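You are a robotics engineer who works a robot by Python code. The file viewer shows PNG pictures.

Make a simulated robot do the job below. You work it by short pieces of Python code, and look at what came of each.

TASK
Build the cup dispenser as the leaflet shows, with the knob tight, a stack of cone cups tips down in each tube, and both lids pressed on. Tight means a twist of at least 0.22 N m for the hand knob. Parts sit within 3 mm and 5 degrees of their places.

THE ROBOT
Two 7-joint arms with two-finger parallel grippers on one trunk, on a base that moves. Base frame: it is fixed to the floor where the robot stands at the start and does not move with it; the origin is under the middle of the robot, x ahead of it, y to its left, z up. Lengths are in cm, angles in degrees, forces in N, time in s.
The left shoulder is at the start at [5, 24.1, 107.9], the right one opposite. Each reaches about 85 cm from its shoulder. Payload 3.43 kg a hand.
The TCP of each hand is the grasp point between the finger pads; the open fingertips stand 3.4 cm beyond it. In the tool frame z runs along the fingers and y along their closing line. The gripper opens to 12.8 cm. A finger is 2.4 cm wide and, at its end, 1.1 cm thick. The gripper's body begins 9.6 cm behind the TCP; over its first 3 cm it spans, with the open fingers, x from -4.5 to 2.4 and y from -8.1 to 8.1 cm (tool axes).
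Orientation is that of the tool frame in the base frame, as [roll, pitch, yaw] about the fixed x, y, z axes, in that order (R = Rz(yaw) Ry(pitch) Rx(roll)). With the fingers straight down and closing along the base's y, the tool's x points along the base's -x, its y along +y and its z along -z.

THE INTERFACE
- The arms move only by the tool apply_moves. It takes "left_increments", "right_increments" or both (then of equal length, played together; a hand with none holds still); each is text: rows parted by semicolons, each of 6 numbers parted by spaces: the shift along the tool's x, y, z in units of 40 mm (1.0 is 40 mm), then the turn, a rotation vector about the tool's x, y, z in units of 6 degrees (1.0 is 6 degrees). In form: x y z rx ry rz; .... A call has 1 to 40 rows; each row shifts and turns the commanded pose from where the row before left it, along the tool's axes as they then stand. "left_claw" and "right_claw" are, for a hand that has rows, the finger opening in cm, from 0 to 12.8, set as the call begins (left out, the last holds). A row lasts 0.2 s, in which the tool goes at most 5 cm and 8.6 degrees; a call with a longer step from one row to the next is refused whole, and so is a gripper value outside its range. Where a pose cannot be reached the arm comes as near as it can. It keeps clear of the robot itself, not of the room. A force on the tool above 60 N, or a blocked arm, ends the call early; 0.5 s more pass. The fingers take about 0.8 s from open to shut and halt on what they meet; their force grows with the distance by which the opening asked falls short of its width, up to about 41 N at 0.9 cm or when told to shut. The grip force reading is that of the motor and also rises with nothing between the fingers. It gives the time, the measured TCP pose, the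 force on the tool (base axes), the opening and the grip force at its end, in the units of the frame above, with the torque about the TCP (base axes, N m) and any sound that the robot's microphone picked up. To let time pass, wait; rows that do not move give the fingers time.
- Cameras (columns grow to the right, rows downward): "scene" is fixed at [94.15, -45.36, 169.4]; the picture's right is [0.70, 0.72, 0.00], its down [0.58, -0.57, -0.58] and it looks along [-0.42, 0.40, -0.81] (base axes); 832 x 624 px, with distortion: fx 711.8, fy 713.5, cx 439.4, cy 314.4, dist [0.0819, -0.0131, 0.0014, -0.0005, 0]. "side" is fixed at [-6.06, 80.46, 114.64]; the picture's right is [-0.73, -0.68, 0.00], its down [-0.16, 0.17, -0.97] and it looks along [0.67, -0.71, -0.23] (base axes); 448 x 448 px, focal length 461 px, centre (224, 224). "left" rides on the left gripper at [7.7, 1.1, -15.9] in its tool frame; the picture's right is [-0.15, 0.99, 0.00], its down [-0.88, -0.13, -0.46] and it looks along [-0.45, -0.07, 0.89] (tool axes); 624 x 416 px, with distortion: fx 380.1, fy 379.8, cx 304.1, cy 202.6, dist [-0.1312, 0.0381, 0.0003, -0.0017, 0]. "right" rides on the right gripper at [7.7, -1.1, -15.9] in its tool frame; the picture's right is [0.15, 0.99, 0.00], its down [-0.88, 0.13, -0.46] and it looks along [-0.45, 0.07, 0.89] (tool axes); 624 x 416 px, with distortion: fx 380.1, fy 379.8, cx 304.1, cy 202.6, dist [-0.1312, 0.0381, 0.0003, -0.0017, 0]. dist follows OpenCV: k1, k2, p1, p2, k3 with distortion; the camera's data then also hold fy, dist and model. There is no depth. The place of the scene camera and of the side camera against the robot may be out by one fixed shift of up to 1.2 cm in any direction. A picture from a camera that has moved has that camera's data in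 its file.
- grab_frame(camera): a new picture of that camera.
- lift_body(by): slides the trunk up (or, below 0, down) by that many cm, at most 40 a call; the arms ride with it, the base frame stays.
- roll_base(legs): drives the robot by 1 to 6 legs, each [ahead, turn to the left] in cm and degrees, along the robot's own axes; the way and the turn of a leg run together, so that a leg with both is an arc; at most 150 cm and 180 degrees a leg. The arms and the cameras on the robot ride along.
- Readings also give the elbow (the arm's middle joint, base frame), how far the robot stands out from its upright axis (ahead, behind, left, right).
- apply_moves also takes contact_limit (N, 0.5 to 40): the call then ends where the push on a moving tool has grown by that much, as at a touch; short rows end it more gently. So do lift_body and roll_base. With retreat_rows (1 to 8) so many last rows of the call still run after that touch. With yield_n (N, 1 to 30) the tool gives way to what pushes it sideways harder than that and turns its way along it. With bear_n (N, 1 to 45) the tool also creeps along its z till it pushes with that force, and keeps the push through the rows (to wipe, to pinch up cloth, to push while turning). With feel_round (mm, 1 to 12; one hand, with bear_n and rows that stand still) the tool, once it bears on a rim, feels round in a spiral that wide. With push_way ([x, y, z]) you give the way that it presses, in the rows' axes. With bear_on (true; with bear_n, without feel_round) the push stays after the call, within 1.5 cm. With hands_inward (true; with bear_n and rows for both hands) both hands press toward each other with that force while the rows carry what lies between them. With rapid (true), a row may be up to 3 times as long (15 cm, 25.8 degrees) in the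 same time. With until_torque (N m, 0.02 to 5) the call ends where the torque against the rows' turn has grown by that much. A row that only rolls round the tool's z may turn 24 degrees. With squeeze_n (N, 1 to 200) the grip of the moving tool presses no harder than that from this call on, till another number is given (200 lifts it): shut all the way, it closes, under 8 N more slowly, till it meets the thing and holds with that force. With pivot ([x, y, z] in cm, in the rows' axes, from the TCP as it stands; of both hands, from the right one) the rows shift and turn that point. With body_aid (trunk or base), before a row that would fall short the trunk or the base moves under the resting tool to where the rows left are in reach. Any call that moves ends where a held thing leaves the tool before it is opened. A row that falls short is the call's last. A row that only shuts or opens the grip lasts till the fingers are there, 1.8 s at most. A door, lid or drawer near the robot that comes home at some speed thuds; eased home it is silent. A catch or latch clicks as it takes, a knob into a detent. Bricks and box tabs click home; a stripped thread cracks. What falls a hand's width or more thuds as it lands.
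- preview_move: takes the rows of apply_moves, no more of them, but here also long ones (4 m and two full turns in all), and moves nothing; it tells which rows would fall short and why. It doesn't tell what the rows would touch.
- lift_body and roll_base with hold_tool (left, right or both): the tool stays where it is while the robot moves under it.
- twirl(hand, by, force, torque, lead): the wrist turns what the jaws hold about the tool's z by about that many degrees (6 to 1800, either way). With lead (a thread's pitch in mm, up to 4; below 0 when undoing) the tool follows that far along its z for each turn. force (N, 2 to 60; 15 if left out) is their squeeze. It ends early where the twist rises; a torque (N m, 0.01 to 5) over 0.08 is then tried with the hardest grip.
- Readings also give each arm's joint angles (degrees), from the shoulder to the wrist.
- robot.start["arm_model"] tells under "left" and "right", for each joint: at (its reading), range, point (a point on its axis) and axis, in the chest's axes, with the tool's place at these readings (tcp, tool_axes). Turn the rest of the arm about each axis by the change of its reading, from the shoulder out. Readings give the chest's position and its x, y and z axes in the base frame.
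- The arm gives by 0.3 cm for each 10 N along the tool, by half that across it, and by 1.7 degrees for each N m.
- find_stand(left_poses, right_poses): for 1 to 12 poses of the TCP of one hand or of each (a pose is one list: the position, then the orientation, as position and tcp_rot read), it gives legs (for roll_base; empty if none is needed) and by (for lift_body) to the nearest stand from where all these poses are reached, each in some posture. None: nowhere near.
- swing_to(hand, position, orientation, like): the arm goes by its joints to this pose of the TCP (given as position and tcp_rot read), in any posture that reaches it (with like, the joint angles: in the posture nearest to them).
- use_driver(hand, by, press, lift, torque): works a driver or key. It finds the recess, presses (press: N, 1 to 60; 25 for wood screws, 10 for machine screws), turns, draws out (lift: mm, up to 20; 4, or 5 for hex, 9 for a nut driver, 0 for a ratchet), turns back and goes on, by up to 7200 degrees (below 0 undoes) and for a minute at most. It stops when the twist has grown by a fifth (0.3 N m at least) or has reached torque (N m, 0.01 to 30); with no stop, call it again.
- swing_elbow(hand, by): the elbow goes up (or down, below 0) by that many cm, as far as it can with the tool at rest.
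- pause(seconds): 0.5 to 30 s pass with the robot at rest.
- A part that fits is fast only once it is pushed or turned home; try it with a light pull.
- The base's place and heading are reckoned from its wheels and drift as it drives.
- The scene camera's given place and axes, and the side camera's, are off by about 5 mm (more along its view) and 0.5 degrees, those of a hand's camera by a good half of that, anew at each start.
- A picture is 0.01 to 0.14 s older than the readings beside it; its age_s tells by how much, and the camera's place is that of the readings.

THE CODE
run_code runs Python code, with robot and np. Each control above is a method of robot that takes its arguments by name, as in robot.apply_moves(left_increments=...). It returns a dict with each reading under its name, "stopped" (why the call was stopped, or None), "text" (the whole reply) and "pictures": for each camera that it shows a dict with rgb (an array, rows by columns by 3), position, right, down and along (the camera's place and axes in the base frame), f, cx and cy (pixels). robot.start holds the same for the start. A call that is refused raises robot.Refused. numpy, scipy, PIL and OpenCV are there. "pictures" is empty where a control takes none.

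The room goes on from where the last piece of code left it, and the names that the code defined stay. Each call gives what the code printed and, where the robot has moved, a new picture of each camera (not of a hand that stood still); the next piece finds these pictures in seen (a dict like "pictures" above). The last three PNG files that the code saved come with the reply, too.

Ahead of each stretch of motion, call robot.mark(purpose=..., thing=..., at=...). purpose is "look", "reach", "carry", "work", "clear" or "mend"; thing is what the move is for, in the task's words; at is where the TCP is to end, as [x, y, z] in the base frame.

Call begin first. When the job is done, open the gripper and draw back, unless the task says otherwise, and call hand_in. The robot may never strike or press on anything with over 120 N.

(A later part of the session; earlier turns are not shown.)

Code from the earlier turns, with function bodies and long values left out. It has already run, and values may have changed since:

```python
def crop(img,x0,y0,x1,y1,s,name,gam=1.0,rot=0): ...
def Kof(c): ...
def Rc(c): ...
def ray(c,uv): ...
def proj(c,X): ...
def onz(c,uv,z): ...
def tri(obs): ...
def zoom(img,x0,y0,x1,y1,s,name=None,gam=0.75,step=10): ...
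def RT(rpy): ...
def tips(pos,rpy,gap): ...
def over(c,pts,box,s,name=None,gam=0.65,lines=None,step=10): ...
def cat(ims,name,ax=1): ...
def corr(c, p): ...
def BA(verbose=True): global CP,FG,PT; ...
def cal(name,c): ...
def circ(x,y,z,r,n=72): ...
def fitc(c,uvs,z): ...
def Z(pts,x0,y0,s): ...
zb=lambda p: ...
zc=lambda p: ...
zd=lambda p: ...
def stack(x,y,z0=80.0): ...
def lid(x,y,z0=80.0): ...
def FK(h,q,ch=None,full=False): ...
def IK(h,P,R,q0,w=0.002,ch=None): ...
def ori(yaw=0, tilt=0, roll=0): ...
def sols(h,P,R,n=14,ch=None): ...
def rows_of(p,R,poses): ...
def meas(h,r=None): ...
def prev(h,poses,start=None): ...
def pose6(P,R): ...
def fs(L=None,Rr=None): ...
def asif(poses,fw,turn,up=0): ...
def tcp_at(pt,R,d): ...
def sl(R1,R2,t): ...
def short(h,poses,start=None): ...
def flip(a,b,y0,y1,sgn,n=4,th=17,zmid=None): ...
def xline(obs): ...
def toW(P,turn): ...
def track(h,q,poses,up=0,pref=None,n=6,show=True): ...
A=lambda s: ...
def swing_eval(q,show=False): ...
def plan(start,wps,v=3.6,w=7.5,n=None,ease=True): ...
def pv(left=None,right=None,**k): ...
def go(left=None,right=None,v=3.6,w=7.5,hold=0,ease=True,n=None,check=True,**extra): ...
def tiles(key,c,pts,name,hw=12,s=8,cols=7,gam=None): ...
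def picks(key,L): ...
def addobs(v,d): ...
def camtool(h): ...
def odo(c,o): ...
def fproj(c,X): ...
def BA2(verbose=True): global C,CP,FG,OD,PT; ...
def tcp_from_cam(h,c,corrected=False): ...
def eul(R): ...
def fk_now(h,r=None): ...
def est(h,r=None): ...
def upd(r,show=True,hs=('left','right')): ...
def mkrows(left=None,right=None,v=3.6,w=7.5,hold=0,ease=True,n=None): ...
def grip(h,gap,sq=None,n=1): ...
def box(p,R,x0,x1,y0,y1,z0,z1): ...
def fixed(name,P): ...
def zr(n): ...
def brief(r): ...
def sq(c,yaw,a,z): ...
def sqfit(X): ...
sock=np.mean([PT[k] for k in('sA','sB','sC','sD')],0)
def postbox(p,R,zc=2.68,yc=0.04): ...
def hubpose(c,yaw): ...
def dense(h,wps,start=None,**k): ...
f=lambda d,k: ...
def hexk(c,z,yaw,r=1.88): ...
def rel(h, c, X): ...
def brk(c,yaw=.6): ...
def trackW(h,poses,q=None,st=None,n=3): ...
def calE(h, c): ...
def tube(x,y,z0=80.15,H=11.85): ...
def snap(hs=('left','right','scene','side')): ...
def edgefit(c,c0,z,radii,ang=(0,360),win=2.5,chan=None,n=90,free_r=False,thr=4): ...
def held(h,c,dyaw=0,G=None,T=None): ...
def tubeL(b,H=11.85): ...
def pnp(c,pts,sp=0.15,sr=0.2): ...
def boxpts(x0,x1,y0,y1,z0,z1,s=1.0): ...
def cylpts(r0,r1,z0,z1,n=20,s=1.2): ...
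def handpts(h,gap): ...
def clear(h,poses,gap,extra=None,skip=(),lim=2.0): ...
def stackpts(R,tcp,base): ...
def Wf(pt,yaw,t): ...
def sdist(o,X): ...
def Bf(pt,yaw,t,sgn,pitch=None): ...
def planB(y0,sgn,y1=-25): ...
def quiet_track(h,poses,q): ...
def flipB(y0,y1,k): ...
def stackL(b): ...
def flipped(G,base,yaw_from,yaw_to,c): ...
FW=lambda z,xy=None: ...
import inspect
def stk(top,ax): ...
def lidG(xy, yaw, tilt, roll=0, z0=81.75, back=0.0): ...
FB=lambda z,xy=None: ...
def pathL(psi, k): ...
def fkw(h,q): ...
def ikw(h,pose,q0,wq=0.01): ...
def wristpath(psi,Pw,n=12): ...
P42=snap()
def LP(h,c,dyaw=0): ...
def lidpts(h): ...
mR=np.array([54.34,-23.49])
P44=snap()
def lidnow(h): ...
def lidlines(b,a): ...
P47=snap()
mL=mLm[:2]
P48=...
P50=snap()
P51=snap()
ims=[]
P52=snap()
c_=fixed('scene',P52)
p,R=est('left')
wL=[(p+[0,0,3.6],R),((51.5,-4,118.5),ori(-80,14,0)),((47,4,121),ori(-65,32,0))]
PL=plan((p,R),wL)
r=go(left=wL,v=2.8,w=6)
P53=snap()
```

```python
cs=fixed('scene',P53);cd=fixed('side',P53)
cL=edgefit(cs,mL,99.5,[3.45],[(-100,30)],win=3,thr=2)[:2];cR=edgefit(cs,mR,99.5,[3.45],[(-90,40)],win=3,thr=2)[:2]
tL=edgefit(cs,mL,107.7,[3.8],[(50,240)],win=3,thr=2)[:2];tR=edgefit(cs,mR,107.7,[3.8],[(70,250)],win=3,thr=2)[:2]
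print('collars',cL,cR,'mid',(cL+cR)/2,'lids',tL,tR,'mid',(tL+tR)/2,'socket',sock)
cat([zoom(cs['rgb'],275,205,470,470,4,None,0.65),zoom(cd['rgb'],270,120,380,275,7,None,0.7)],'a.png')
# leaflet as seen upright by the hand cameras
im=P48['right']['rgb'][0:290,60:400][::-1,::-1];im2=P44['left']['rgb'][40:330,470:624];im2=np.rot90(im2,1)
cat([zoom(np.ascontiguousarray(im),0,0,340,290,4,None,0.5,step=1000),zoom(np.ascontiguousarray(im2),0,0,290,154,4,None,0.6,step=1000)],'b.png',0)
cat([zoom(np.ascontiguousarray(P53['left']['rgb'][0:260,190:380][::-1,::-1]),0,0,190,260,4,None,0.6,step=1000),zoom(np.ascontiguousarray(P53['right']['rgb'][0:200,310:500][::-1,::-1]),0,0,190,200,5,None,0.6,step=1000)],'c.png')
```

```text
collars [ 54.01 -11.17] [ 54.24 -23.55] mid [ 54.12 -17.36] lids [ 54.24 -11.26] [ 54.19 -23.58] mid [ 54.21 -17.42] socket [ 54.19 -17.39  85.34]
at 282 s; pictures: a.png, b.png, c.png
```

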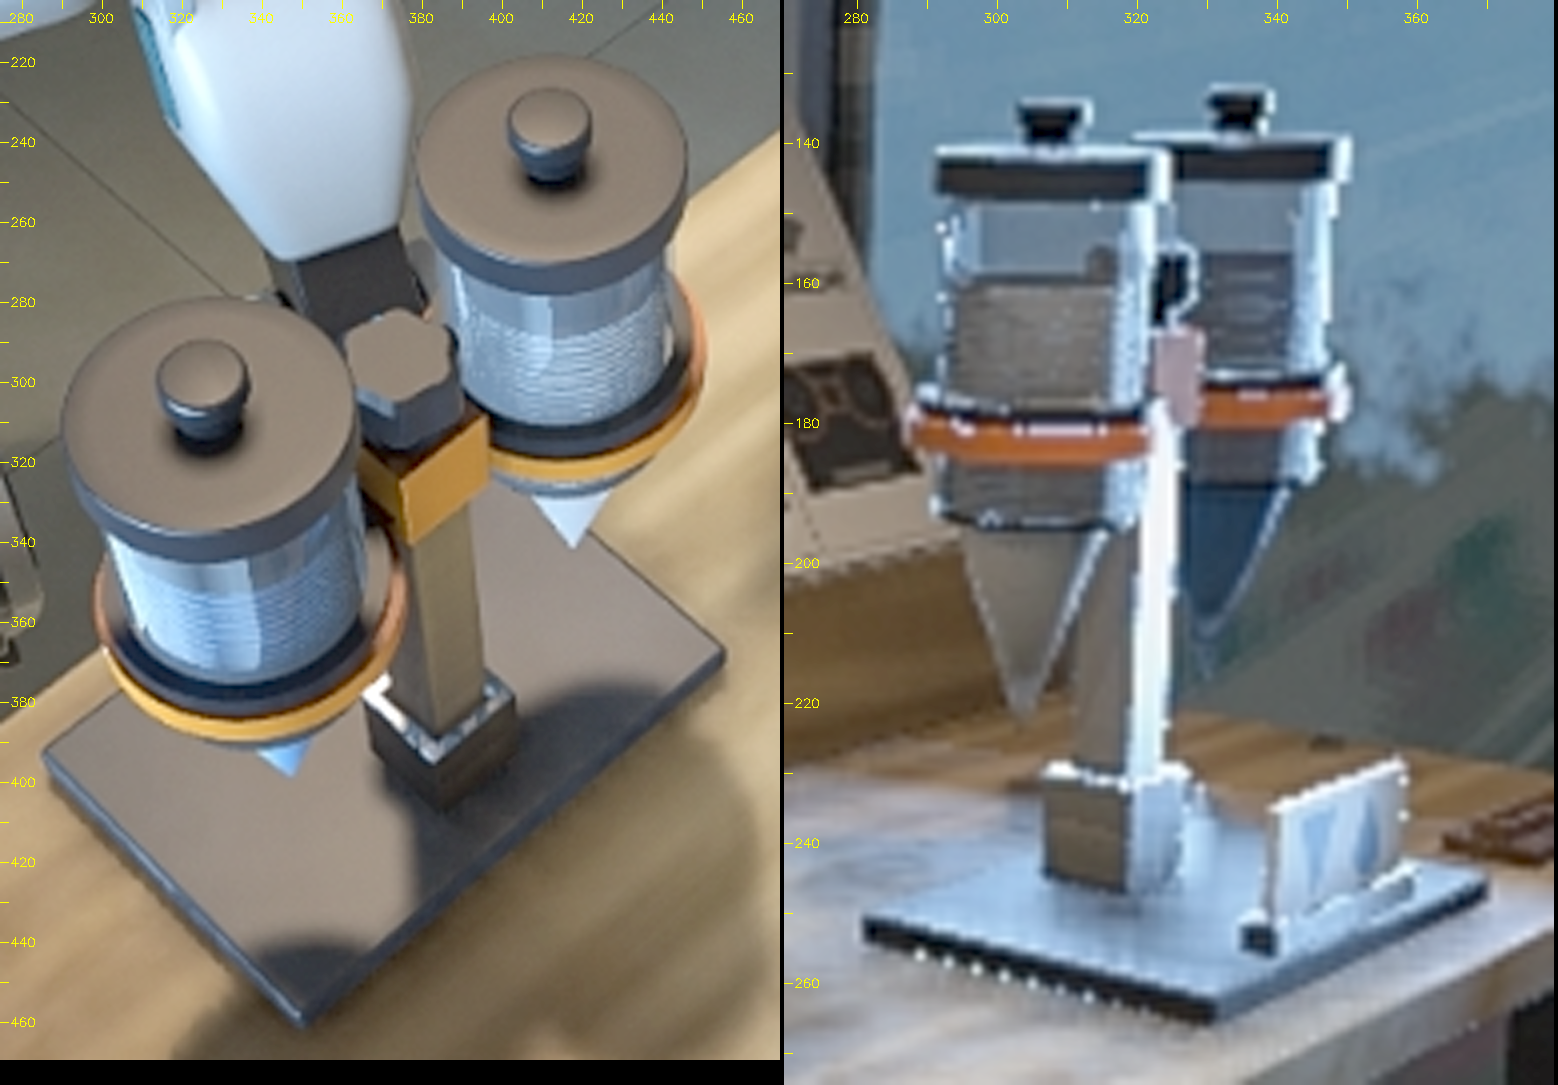

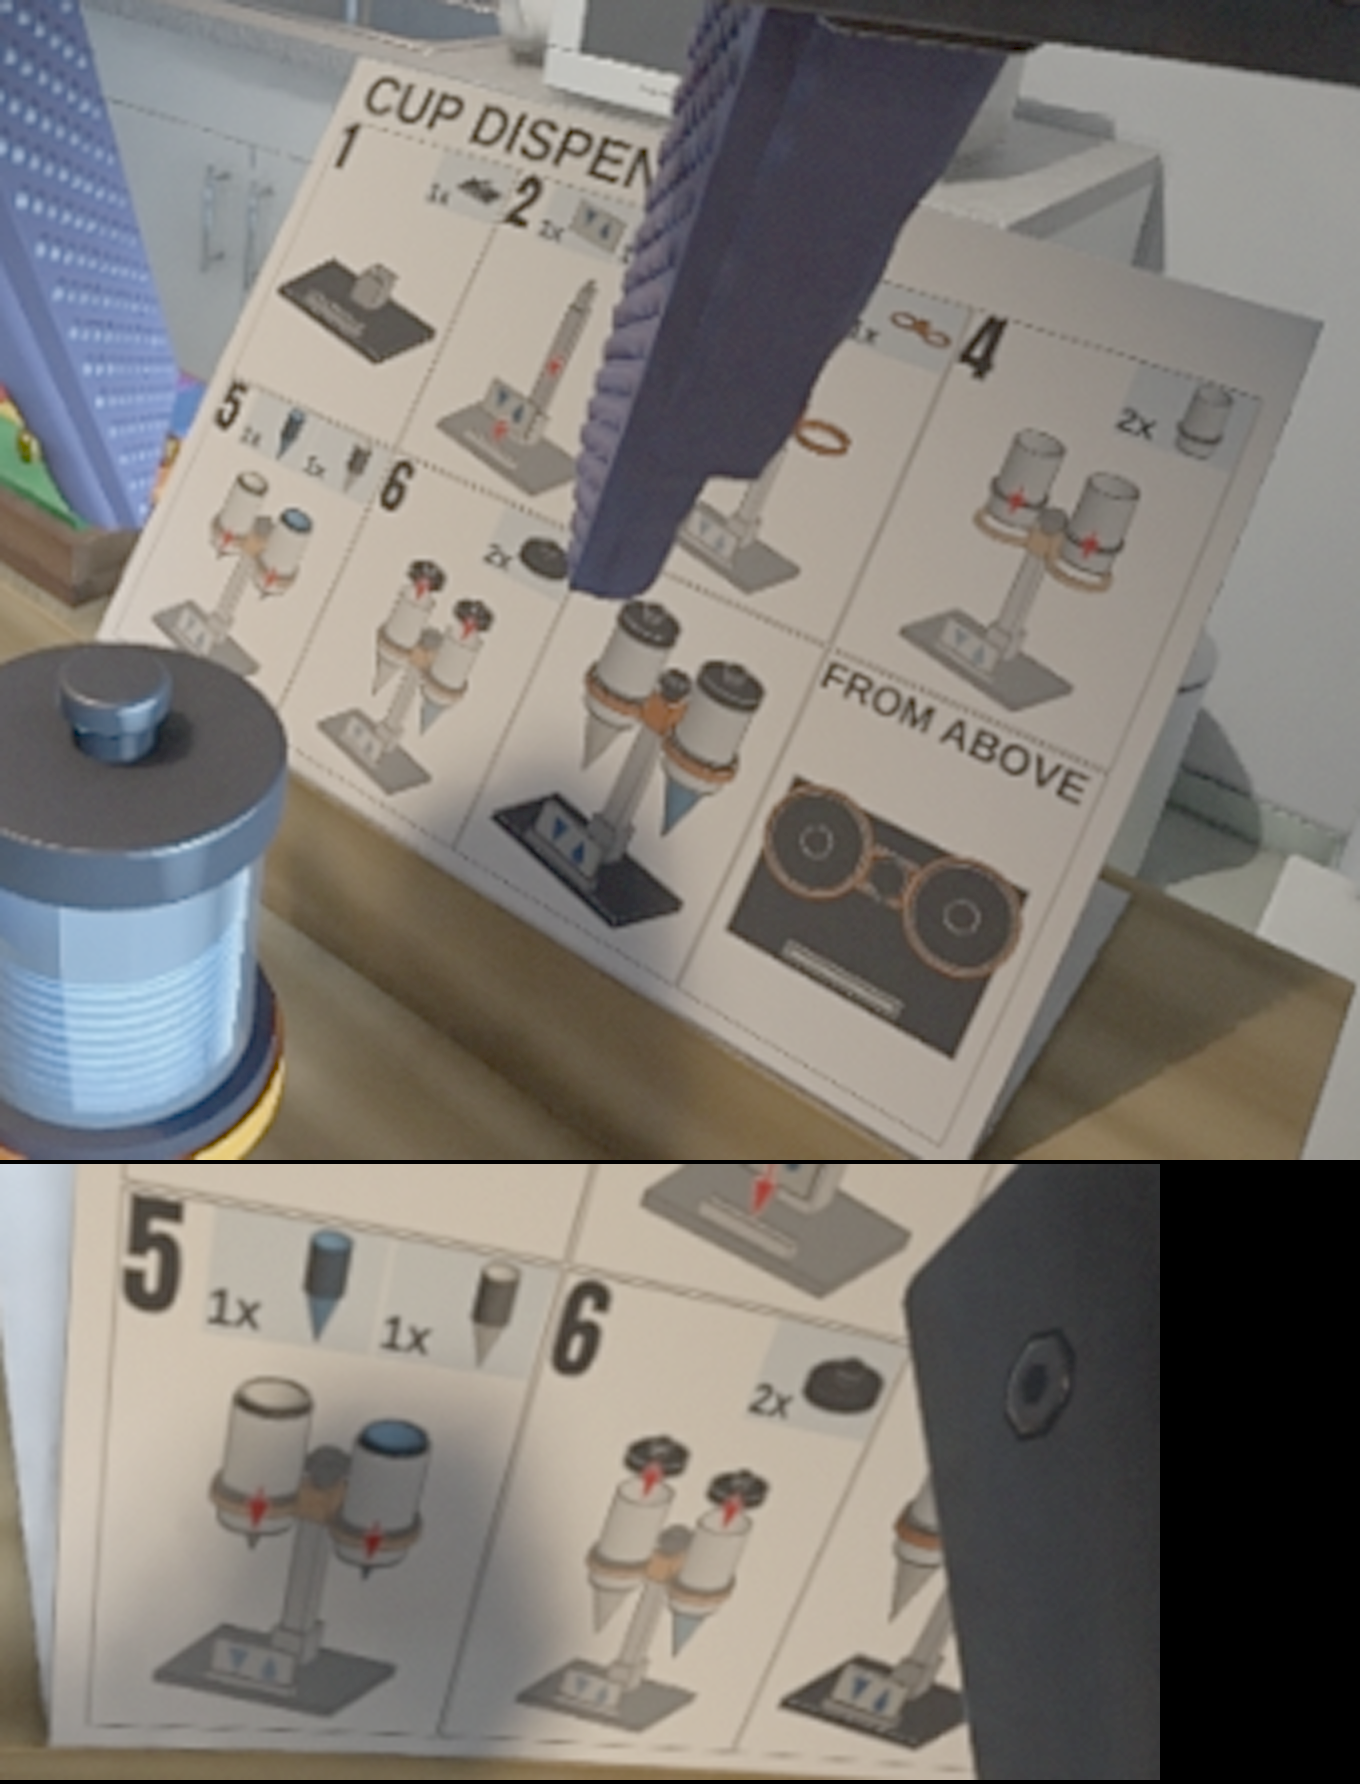

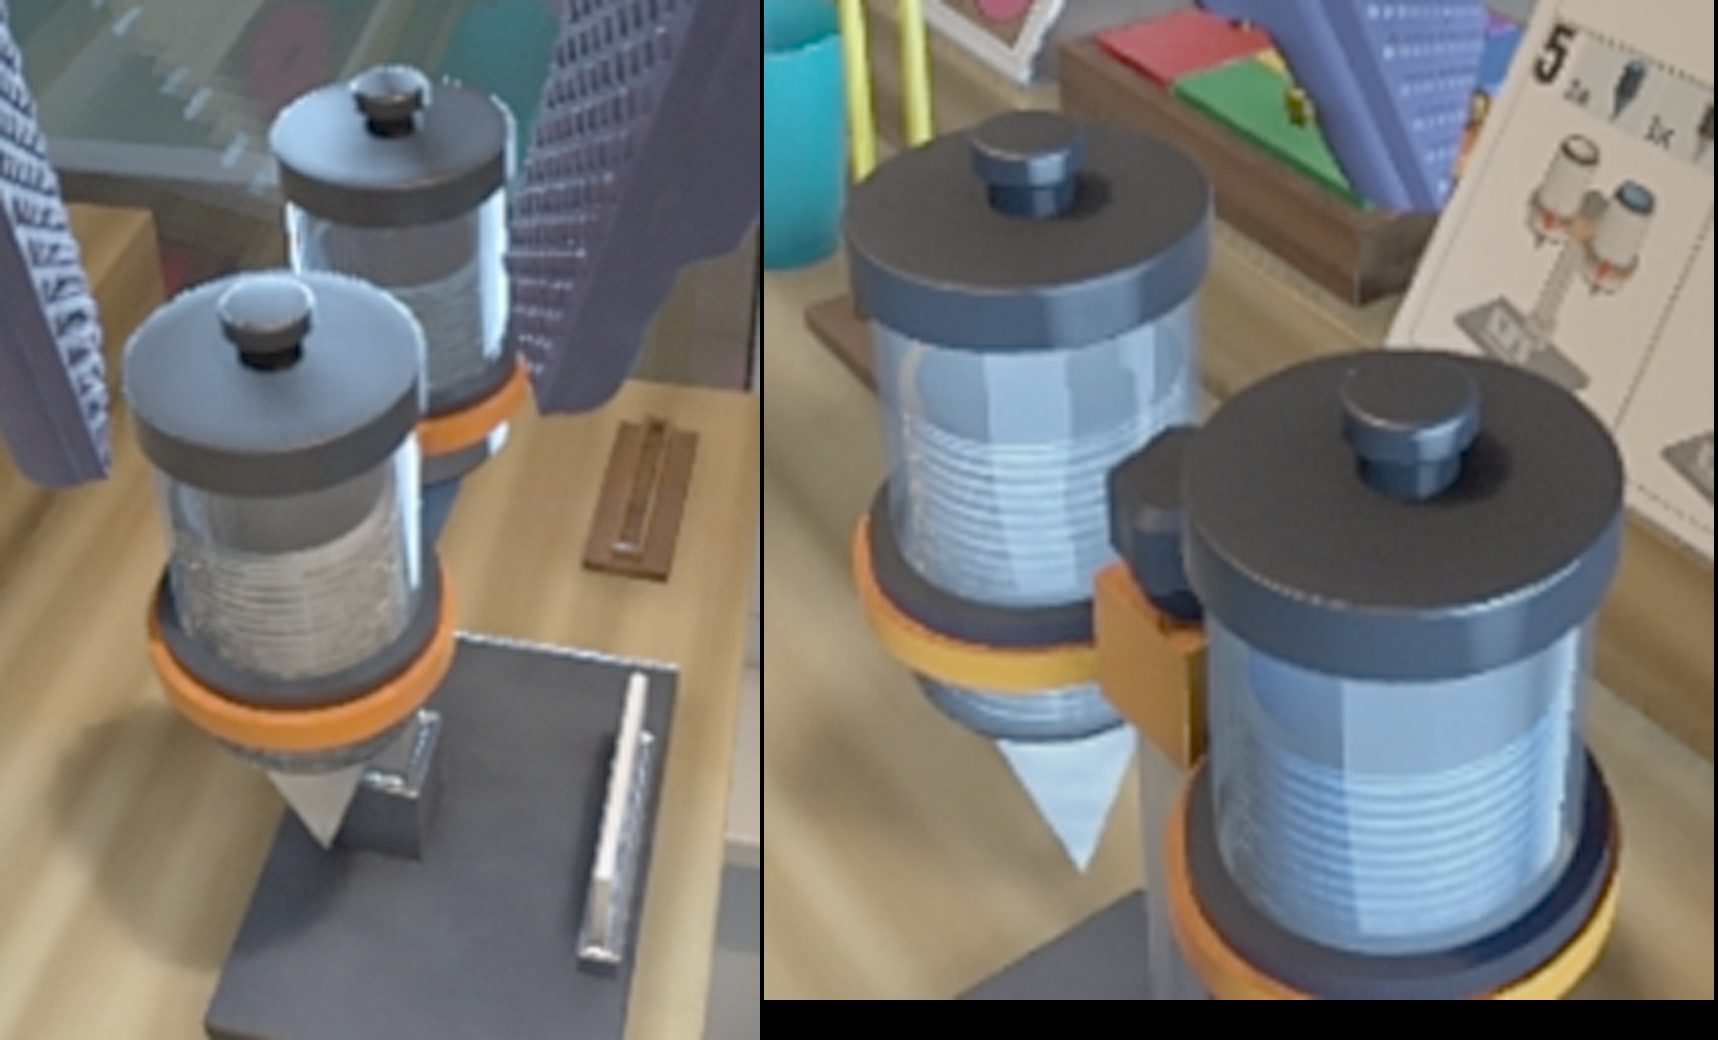

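```python
s0=robot.start['pictures']
cat([zoom(s0['scene']['rgb'],0,0,832,624,1,None,0.7,step=1000),zoom(P53['scene']['rgb'],0,0,832,624,1,None,0.7,step=1000)],'a.png')
cat([zoom(s0['side']['rgb'],0,0,448,448,2,None,0.7,step=1000),zoom(P53['side']['rgb'],0,0,448,448,2,None,0.7,step=1000)],'b.png')
```

```text
at 282 s; pictures: a.png, b.png
```

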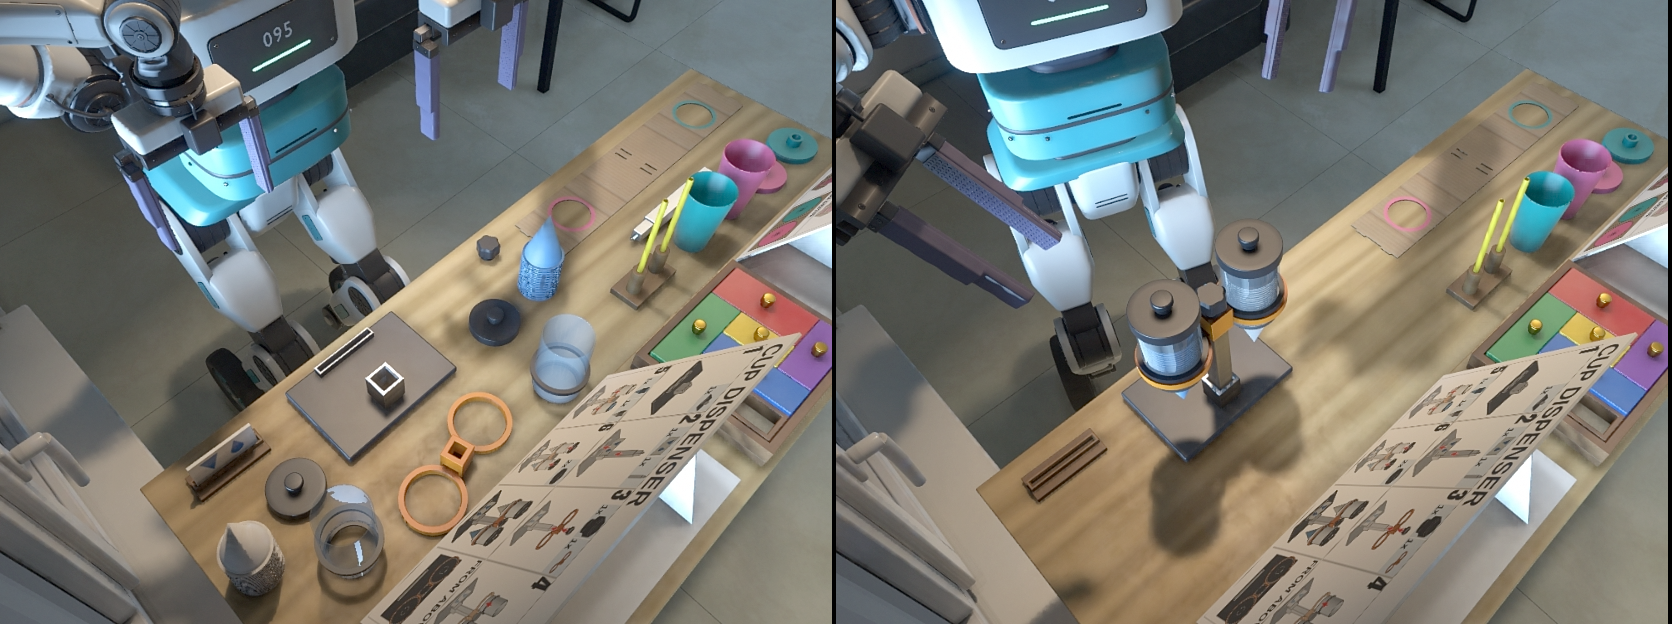

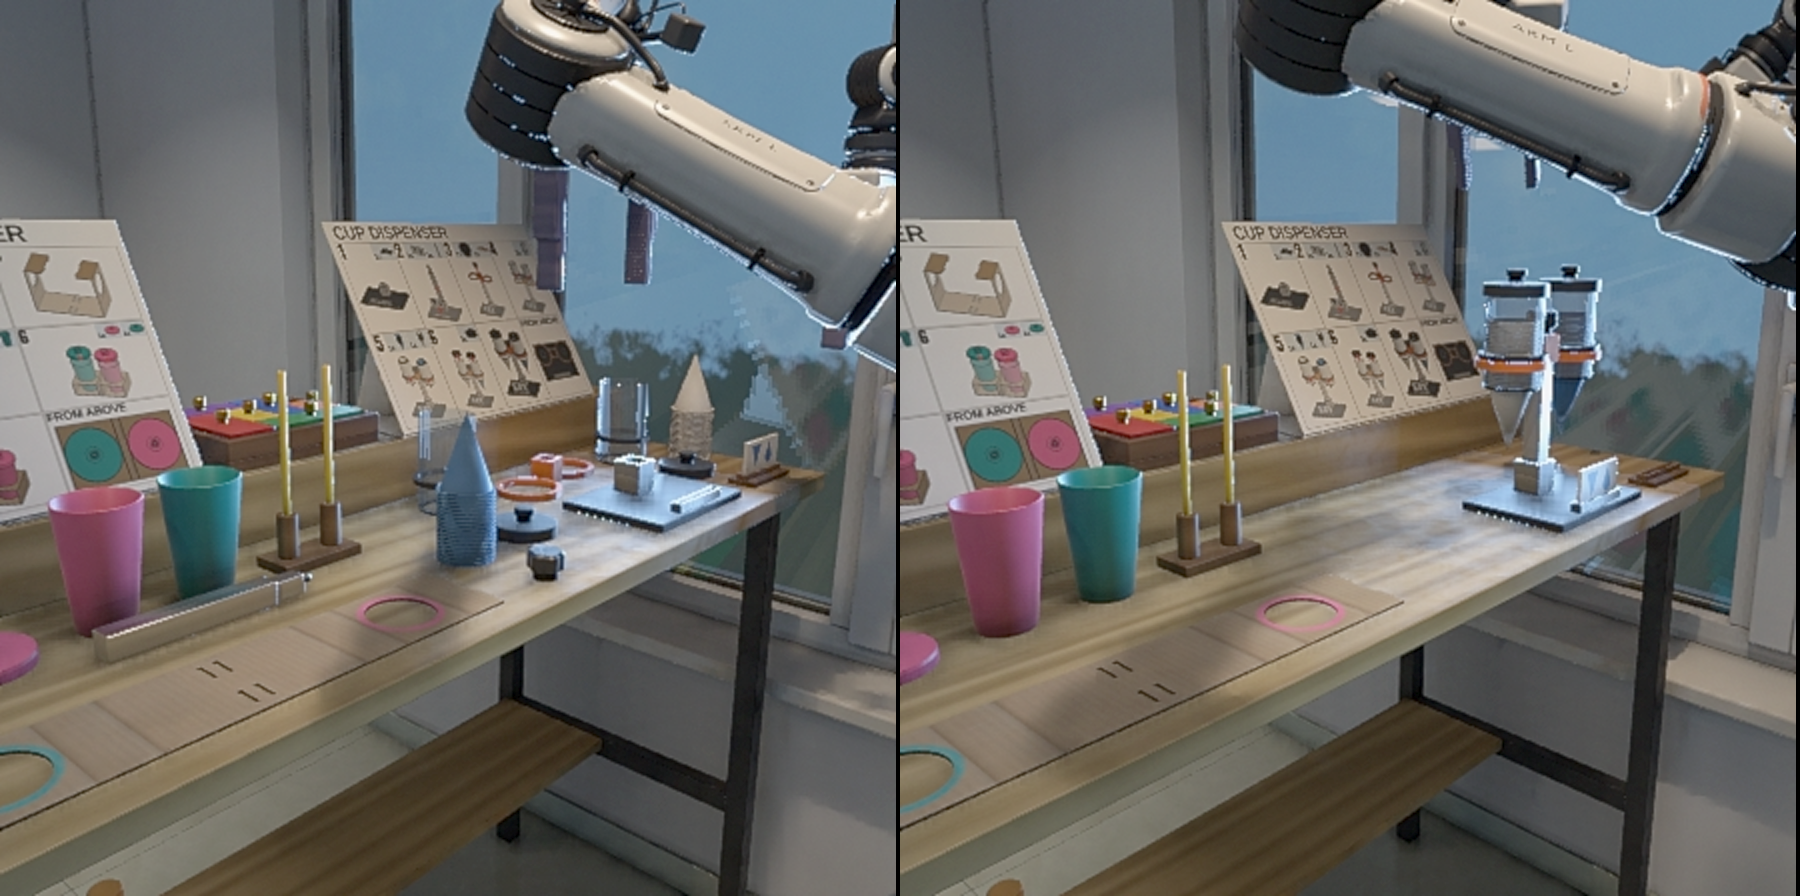

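Request:
hand_in()

```text
Handed in.
```

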